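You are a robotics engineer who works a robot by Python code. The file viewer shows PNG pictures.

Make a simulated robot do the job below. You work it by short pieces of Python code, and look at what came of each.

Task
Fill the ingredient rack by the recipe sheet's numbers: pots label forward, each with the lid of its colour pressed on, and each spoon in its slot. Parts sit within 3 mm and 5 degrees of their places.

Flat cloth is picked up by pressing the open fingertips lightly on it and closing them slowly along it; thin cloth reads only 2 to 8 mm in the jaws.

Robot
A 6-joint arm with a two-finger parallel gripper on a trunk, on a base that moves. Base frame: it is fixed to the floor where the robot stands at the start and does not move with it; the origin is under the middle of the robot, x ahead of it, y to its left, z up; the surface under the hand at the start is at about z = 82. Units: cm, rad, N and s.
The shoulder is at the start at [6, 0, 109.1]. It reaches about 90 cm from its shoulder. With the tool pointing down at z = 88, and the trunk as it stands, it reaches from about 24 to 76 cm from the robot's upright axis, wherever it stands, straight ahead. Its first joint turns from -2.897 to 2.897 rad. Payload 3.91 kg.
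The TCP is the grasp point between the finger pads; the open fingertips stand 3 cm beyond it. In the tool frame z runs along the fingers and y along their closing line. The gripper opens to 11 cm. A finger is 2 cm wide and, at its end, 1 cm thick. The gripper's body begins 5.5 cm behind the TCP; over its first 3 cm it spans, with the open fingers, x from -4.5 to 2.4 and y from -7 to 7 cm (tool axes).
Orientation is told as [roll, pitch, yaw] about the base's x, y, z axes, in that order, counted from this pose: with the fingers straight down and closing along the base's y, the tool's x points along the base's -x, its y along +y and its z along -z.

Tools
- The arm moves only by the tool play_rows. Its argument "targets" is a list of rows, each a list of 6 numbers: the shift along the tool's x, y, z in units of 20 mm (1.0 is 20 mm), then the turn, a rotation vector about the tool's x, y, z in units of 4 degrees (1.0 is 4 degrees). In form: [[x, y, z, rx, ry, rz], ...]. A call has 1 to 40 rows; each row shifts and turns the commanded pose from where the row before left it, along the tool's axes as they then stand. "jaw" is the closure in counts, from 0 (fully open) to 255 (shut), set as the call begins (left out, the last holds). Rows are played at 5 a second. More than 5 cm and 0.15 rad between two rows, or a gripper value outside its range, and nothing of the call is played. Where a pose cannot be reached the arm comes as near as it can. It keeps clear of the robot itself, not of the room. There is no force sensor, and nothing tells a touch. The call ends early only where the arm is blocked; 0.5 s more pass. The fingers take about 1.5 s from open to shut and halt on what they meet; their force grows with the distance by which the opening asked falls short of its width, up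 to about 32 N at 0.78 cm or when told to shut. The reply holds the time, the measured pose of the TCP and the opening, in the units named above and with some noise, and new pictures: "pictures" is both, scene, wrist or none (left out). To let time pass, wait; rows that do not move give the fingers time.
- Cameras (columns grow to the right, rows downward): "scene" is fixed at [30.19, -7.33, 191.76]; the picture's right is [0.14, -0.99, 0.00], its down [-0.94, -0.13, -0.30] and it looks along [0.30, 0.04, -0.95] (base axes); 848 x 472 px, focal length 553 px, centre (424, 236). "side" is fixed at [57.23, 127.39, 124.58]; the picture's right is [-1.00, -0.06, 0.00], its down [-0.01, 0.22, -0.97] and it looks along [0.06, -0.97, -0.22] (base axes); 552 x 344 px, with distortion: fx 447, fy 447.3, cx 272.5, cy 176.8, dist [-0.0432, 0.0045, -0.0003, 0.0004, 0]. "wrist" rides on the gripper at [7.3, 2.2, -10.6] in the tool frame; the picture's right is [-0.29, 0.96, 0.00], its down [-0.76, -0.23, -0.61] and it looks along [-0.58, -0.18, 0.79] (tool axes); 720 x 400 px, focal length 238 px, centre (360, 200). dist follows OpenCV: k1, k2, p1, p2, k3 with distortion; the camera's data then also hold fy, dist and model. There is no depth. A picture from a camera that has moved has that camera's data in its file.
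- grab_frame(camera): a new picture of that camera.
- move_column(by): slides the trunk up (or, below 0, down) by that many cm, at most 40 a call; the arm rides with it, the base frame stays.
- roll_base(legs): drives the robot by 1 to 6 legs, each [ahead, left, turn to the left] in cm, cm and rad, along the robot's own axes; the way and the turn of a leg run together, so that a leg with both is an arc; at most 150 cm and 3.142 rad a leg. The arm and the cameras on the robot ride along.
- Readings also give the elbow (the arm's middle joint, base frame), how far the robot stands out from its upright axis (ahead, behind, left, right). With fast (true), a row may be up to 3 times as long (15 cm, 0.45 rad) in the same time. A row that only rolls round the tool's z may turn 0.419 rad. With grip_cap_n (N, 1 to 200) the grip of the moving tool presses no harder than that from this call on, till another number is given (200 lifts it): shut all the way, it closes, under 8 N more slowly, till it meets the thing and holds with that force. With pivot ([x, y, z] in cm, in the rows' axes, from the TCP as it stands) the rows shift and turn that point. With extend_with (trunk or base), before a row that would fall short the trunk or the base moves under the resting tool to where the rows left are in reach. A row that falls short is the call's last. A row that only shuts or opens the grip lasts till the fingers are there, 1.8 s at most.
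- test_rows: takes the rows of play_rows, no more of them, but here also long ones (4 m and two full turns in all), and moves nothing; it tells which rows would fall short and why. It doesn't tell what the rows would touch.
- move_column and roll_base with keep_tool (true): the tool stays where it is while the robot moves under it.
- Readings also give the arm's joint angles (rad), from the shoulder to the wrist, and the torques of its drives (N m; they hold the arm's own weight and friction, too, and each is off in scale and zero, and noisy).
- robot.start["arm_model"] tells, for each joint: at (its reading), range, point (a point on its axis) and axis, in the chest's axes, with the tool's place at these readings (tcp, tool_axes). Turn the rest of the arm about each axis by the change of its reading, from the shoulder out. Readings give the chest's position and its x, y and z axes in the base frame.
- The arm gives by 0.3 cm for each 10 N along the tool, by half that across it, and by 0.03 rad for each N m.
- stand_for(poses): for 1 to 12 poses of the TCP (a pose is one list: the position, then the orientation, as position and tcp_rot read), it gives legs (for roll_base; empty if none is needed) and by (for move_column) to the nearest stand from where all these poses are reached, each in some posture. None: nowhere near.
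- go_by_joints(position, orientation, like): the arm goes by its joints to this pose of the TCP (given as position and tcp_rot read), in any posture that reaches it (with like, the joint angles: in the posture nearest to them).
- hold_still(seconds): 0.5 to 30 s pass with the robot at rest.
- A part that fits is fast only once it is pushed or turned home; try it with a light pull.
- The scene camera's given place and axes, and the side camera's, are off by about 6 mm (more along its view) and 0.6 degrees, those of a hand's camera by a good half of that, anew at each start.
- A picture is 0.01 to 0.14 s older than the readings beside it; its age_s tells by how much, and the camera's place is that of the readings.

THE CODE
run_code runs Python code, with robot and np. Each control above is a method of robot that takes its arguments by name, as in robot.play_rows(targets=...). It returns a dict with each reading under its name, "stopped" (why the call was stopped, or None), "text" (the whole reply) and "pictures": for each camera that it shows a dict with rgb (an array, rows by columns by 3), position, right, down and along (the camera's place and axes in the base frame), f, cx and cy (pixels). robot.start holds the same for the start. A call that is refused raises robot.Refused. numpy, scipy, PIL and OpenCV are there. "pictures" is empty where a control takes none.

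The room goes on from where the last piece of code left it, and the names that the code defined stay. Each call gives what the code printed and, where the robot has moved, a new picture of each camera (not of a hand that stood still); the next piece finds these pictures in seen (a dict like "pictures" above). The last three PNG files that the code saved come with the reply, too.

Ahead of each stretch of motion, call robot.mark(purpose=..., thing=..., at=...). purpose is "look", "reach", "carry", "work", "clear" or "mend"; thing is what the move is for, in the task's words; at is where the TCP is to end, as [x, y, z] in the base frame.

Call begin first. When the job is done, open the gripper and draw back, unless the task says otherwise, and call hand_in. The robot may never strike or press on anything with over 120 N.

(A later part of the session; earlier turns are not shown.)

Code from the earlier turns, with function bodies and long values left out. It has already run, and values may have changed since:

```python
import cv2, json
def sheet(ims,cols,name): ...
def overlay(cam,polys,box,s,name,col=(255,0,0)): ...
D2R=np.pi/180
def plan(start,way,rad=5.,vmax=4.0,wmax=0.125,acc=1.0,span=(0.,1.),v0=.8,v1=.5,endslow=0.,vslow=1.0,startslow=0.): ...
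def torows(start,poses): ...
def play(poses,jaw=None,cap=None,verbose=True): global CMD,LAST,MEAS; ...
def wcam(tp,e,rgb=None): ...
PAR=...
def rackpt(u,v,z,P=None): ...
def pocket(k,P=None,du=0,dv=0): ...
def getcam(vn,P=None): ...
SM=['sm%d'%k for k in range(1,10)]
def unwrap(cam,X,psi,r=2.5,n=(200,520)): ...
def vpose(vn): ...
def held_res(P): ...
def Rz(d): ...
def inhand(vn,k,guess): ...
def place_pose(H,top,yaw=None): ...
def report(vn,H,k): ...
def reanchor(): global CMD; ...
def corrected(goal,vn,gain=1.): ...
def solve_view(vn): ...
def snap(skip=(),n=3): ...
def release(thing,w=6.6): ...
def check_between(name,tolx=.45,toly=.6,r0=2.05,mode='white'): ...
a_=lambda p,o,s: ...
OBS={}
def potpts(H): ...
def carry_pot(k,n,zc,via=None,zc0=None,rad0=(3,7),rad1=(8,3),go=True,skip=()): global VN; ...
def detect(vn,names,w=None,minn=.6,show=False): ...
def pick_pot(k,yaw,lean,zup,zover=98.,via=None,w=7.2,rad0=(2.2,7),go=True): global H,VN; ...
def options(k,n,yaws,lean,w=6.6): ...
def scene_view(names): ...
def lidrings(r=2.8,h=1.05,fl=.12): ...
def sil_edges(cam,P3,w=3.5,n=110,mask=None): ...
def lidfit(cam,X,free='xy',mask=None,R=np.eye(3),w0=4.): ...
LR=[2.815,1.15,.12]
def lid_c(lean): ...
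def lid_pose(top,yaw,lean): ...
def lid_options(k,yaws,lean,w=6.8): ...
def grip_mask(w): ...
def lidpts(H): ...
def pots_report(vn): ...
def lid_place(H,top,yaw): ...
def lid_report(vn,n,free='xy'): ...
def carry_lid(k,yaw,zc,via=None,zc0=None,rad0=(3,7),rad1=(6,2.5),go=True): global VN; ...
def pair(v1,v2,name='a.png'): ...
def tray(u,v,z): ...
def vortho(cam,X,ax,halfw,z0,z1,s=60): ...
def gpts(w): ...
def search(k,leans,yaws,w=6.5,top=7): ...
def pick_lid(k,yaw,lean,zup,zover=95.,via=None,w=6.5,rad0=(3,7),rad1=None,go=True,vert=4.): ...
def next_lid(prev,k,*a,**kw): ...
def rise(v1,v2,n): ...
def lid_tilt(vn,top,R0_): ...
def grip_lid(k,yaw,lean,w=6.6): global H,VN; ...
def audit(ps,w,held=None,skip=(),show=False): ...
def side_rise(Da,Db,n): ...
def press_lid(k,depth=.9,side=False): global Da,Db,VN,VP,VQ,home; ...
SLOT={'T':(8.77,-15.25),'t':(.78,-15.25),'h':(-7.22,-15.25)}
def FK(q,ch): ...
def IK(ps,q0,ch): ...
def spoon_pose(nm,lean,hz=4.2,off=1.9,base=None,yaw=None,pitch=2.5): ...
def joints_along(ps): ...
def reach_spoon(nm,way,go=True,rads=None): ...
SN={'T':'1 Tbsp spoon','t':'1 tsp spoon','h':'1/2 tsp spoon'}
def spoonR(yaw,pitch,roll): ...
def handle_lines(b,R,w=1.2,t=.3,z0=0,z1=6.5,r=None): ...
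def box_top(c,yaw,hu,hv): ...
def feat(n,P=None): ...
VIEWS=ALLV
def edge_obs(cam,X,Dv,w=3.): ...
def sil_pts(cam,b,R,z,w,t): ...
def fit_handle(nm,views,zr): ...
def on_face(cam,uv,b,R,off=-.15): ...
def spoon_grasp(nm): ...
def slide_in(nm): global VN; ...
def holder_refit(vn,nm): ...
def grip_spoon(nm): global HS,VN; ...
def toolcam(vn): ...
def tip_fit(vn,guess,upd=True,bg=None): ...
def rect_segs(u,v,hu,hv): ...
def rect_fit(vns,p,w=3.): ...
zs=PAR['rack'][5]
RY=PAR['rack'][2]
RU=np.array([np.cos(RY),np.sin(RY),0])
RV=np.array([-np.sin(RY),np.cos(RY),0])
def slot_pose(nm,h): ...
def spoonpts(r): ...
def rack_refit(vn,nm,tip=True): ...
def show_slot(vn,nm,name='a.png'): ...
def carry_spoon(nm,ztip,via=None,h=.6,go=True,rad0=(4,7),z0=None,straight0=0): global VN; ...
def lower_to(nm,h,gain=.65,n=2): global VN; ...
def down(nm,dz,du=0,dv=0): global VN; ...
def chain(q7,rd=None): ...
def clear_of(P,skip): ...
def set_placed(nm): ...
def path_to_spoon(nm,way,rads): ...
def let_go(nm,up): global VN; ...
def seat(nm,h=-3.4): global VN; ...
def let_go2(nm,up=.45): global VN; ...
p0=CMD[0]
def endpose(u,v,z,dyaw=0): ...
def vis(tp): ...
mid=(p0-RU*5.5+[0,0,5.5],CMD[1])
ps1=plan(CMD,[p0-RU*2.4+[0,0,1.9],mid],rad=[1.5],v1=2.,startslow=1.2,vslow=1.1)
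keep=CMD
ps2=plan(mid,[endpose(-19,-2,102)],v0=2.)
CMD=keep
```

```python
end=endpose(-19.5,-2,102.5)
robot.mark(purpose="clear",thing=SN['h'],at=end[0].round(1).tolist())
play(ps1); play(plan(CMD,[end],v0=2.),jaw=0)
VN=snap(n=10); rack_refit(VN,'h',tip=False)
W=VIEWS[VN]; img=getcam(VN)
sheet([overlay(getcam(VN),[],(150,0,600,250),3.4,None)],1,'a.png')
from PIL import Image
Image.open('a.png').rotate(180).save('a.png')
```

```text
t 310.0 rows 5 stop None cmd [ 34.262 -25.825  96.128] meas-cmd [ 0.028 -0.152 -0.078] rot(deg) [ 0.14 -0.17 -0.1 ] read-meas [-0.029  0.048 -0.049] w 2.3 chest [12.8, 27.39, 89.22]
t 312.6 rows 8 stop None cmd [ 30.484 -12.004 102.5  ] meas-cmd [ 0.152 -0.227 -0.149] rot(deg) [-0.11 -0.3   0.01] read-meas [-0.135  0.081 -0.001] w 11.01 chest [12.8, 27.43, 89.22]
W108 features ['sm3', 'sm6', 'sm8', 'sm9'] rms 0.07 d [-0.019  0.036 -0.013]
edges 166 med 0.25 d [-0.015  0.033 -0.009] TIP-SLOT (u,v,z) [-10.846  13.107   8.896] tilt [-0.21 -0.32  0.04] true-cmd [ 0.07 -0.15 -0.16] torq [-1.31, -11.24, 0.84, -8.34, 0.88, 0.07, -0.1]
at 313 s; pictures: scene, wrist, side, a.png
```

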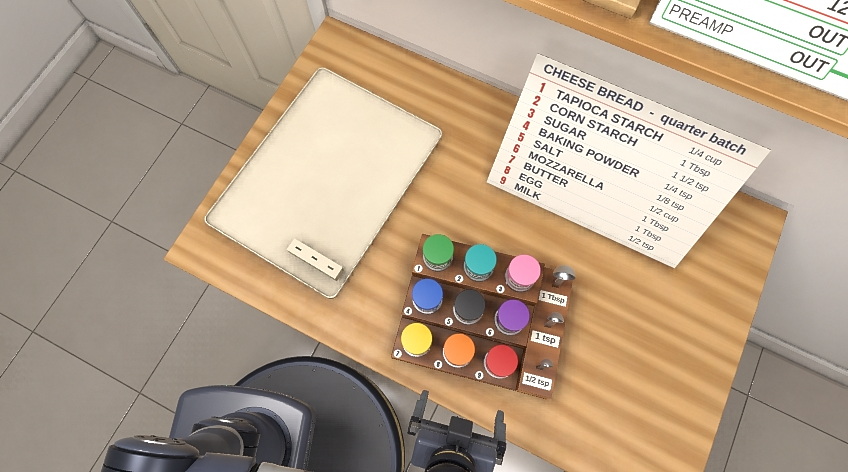

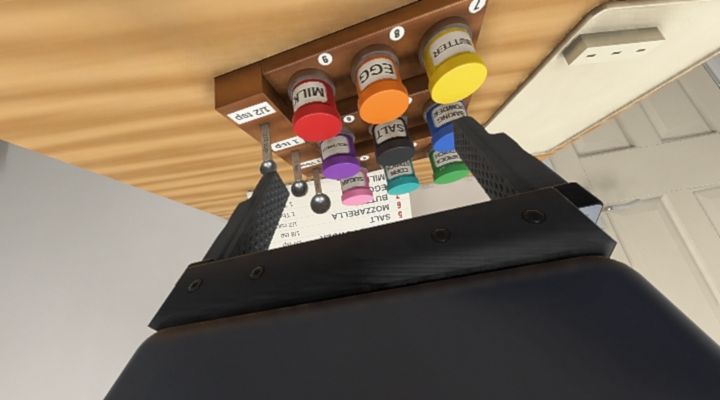

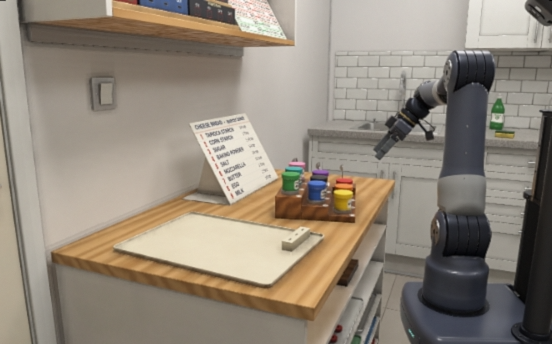

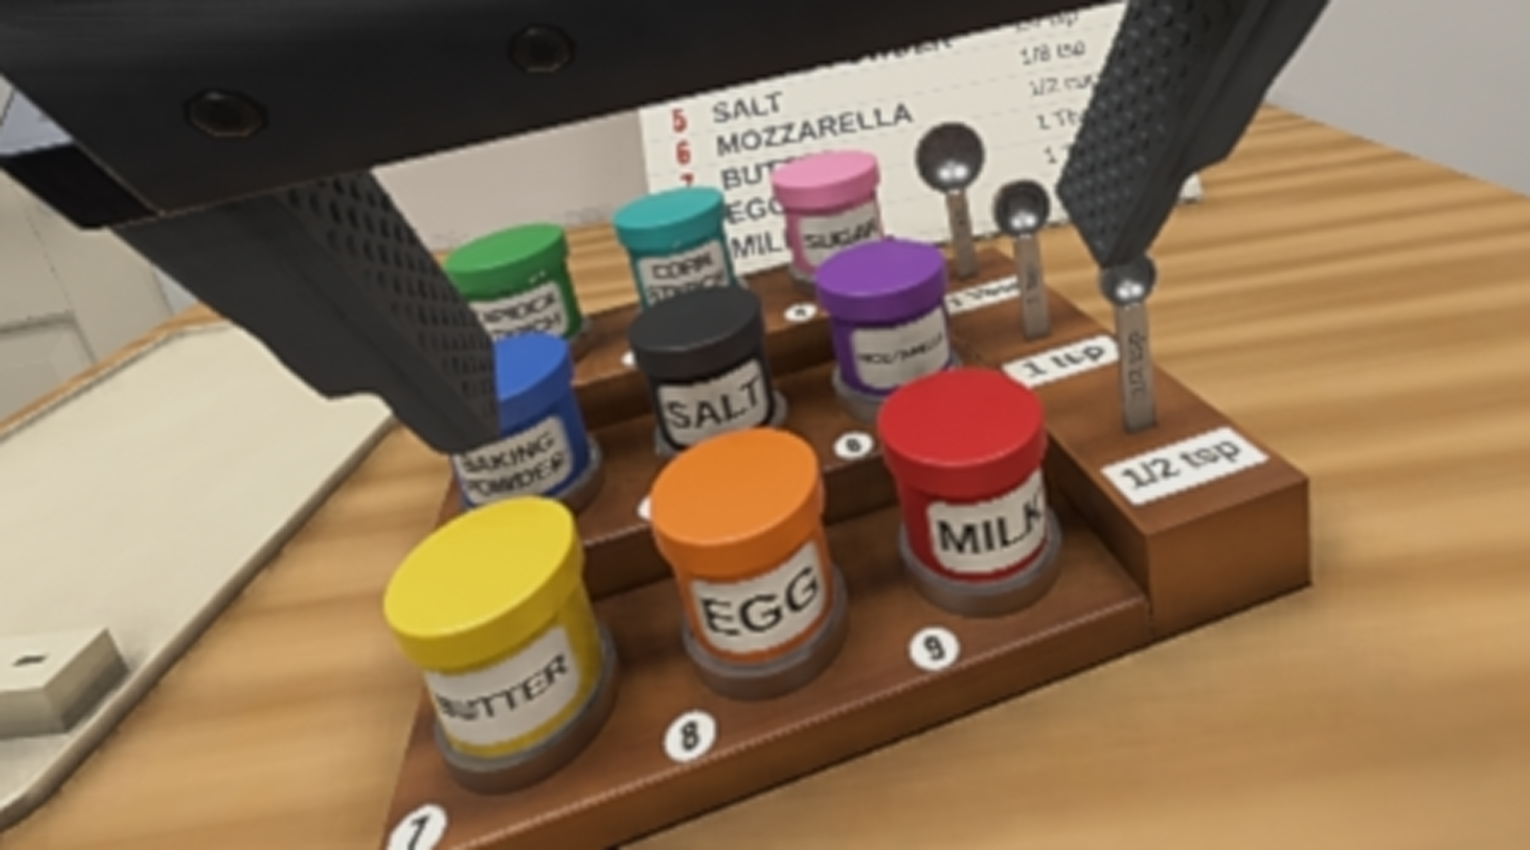

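```python
c=getcam(VN); gm=grip_mask(11.); ims=[]; pl=[]
for n in range(1,10):
    o=OBS['rp%d'%n]; pk=pocket(n); top=np.array([pk[0],pk[1],o[3]])
    r=lidfit(c,top,'xy',mask=gm,w0=2.5); r2=lidfit(c,top,'z',mask=gm,w0=2.5)
    Xc=top if r is None else r['X']
    im=unwrap(c,[Xc[0],Xc[1],pk[2]+6],RY/D2R); ims.append(im)
    # label's side edges
    g=cv2.cvtColor(im,cv2.COLOR_RGB2HSV)
    print(n,'xy fit',None if r is None else (np.array([(r['X']-top)@RU,(r['X']-top)@RV]).round(2),r['n'],r['rms']),'z fit',None if r2 is None else round(r2['X'][2]-top[2],2))
    a=np.linspace(0,2*np.pi,50); pl.append(top+np.c_[LR[0]*np.cos(a),LR[0]*np.sin(a),0*a])
sheet(ims,3,'b.png')
for k in SLOT:
    pl+=handle_lines(rackpt(*SLOT[k],zs),Rz(RY/D2R),z1=5)
Image.fromarray(overlay(c,pl,(220,10,520,230),5,None)).rotate(180).save('a.png')
```

```text
1 xy fit (array([0.04, 0.09]), np.float64(0.46), 0.12) z fit 0.01
2 xy fit (array([0.09, 0.05]), np.float64(0.6), 0.25) z fit 0.03
3 xy fit (array([ 0.24, -0.  ]), np.float64(0.64), 0.27) z fit 0.07
4 xy fit (array([0.04, 0.05]), np.float64(0.22), 0.29) z fit 0.01
5 xy fit (array([0.06, 0.06]), np.float64(0.51), 0.32) z fit 0.03
6 xy fit (array([ 0.13, -0.02]), np.float64(0.44), 0.31) z fit 0.07
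7 xy fit (array([0.05, 0.01]), np.float64(0.77), 0.31) z fit 0.05
8 xy fit (array([0.13, 0.02]), np.float64(0.63), 0.29) z fit 0.09
9 xy fit (array([0.03, 0.08]), np.float64(0.47), 0.33) z fit 0.03
at 313 s; pictures: b.png, a.png
```

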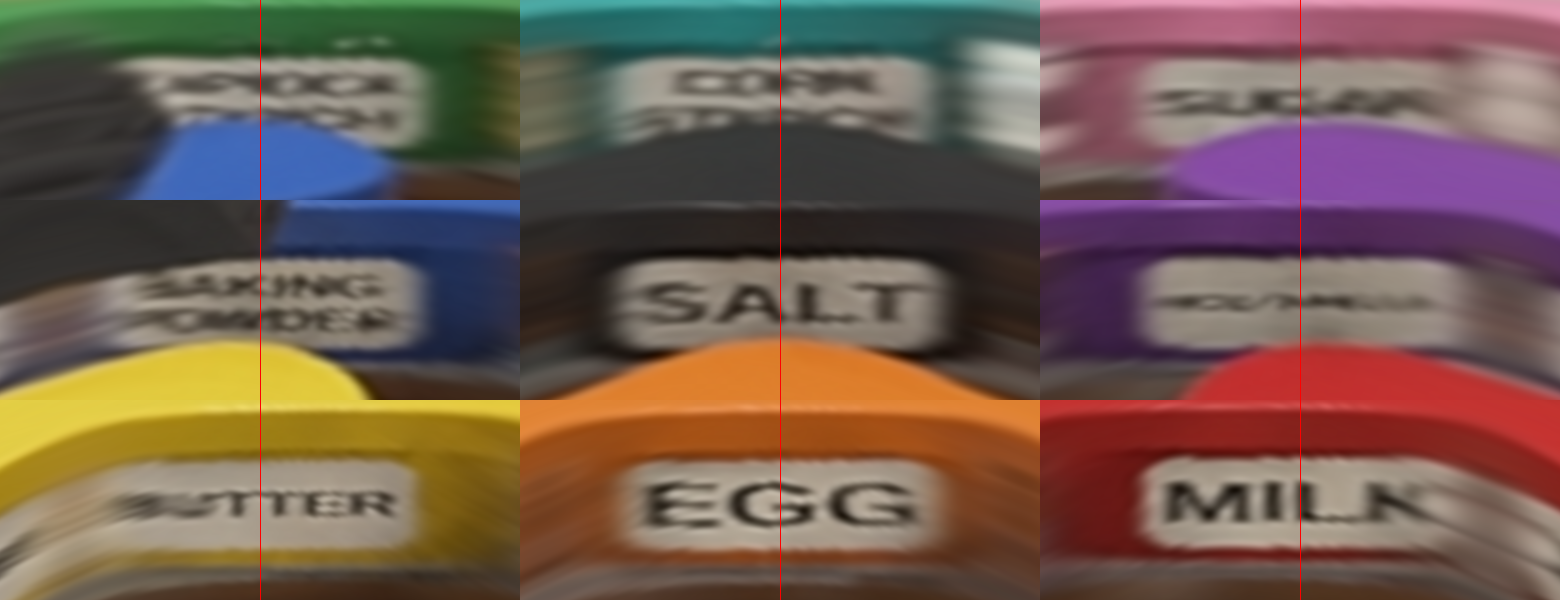

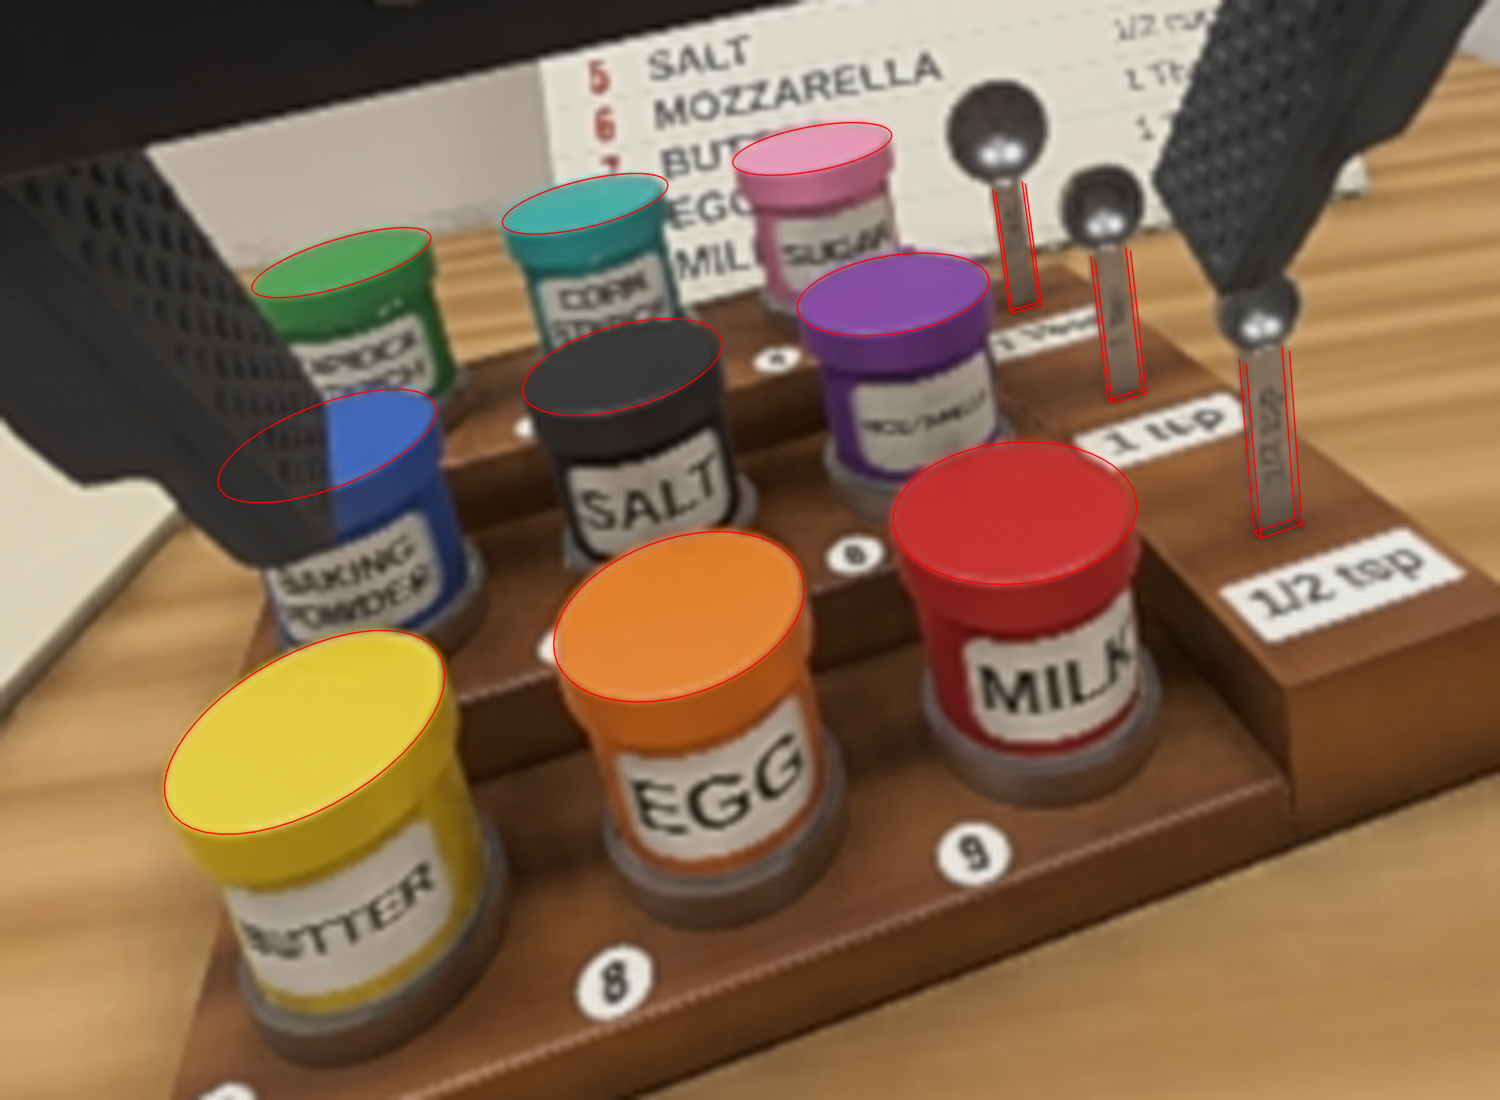

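```python
sv=scene_view([x for x in SM if x.startswith('sm')]); cs=getcam(sv)
for n in range(1,10):
    o=OBS['rp%d'%n]; pk=pocket(n); top=np.array([pk[0],pk[1],o[3]]); r=lidfit(cs,top,'xy',w0=2.5)
    print(n,None if r is None else (np.array([(r['X']-top)@RU,(r['X']-top)@RV]).round(2),r['n'],r['rms']))
ims=[]
for vn,n in [('W86',3),('W97',3),('W97',2),('W104',2),('W104',1),('W105',1),('W97',6),('W104',5),('W106',9)]:
    pk=pocket(n); im=unwrap(getcam(vn),pk+[0,0,6],RY/D2R); im[:,260-158]=im[:,260+158]=(0,255,255); cv2.putText(im,'%s pot %d'%(vn,n),(5,20),0,.6,(255,255,255),1); ims.append(im)
sheet(ims,3,'b.png')
Image.fromarray(overlay(cs,[],(370,215,600,410),5,None)).save('a.png')
```

```text
1 (array([-0.04,  0.02]), np.float64(0.74), 0.24)
2 (array([0.02, 0.1 ]), np.float64(0.69), 0.19)
3 (array([ 0.06, -0.  ]), np.float64(0.69), 0.23)
4 (array([-0.1 , -0.01]), np.float64(0.65), 0.23)
5 (array([-0.13,  0.04]), np.float64(0.63), 0.38)
6 (array([ 0.02, -0.  ]), np.float64(0.64), 0.22)
7 (array([-0.06,  0.02]), np.float64(0.83), 0.22)
8 (array([-0.04,  0.01]), np.float64(0.74), 0.23)
9 (array([-0.06,  0.07]), np.float64(0.74), 0.28)
at 313 s; pictures: b.png, a.png
```

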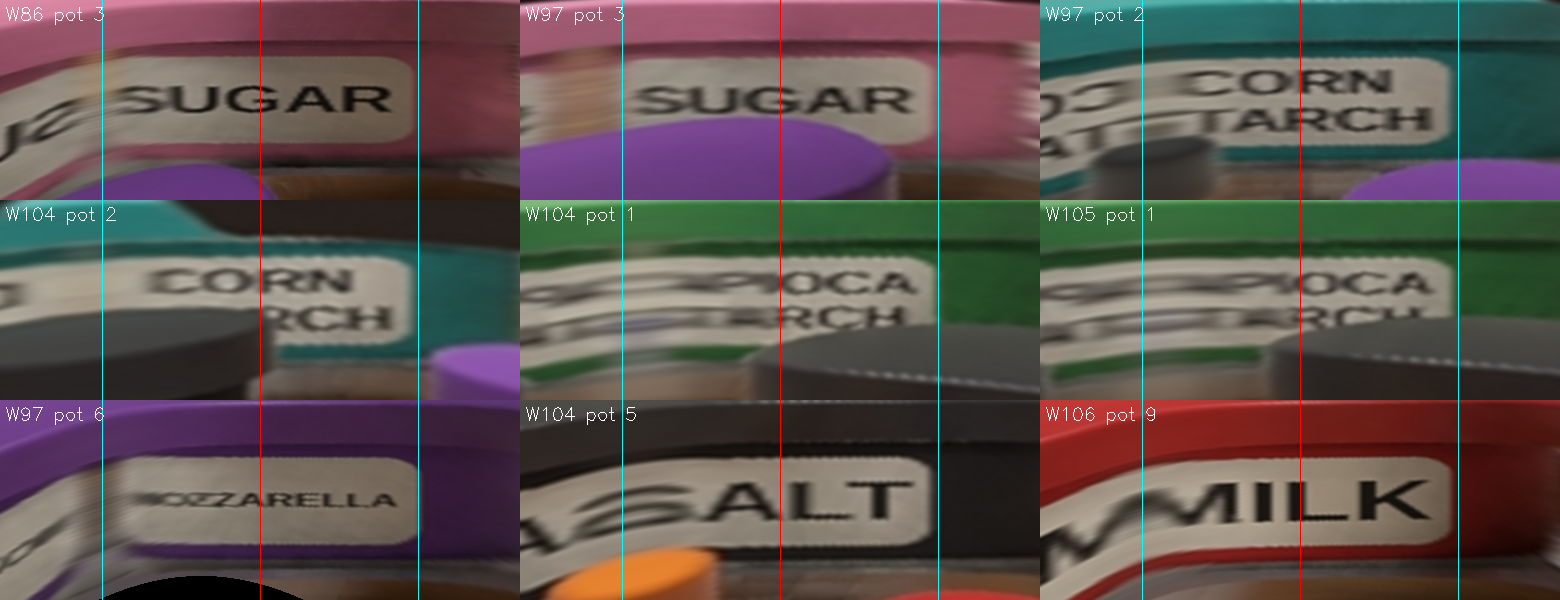

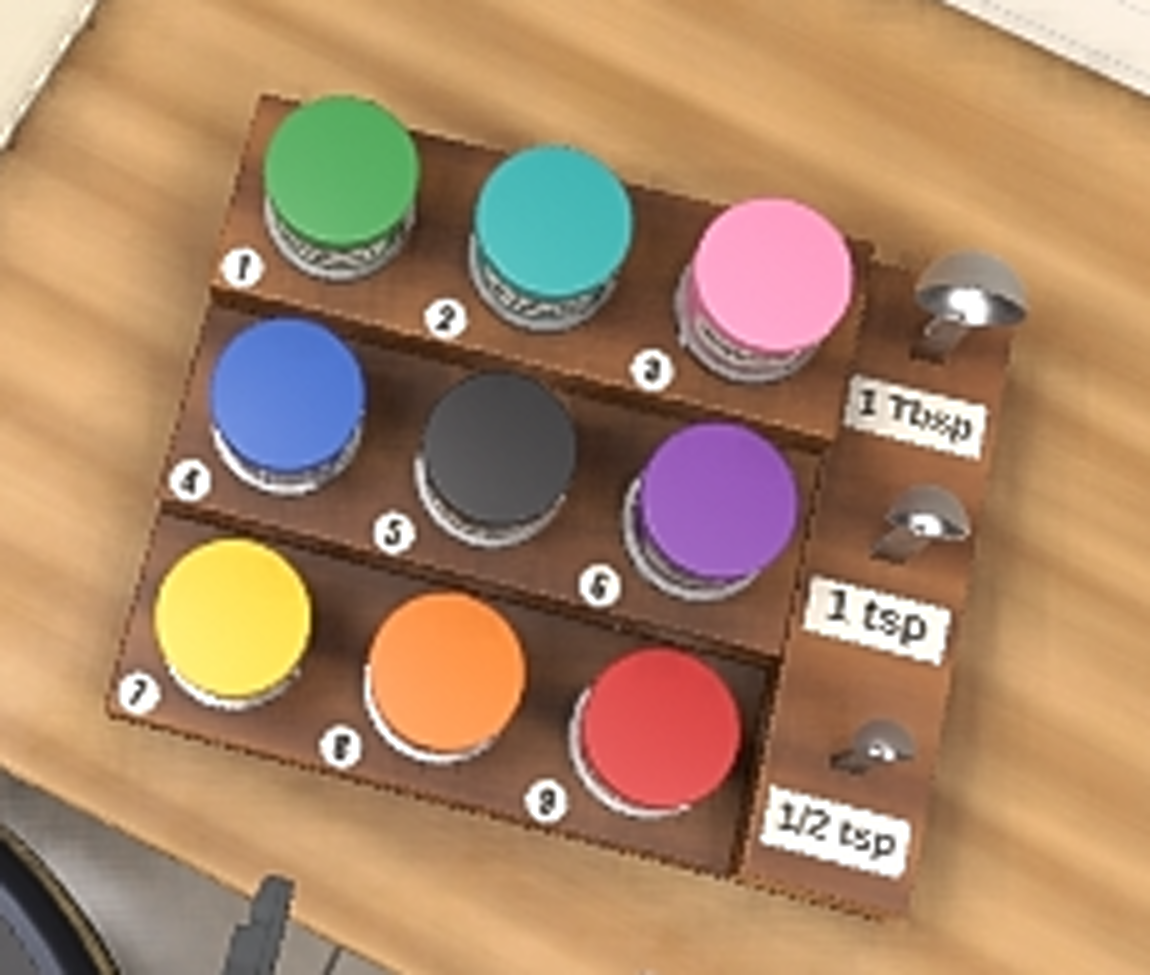

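Request:
hand_in()

```text
Handed in.
```

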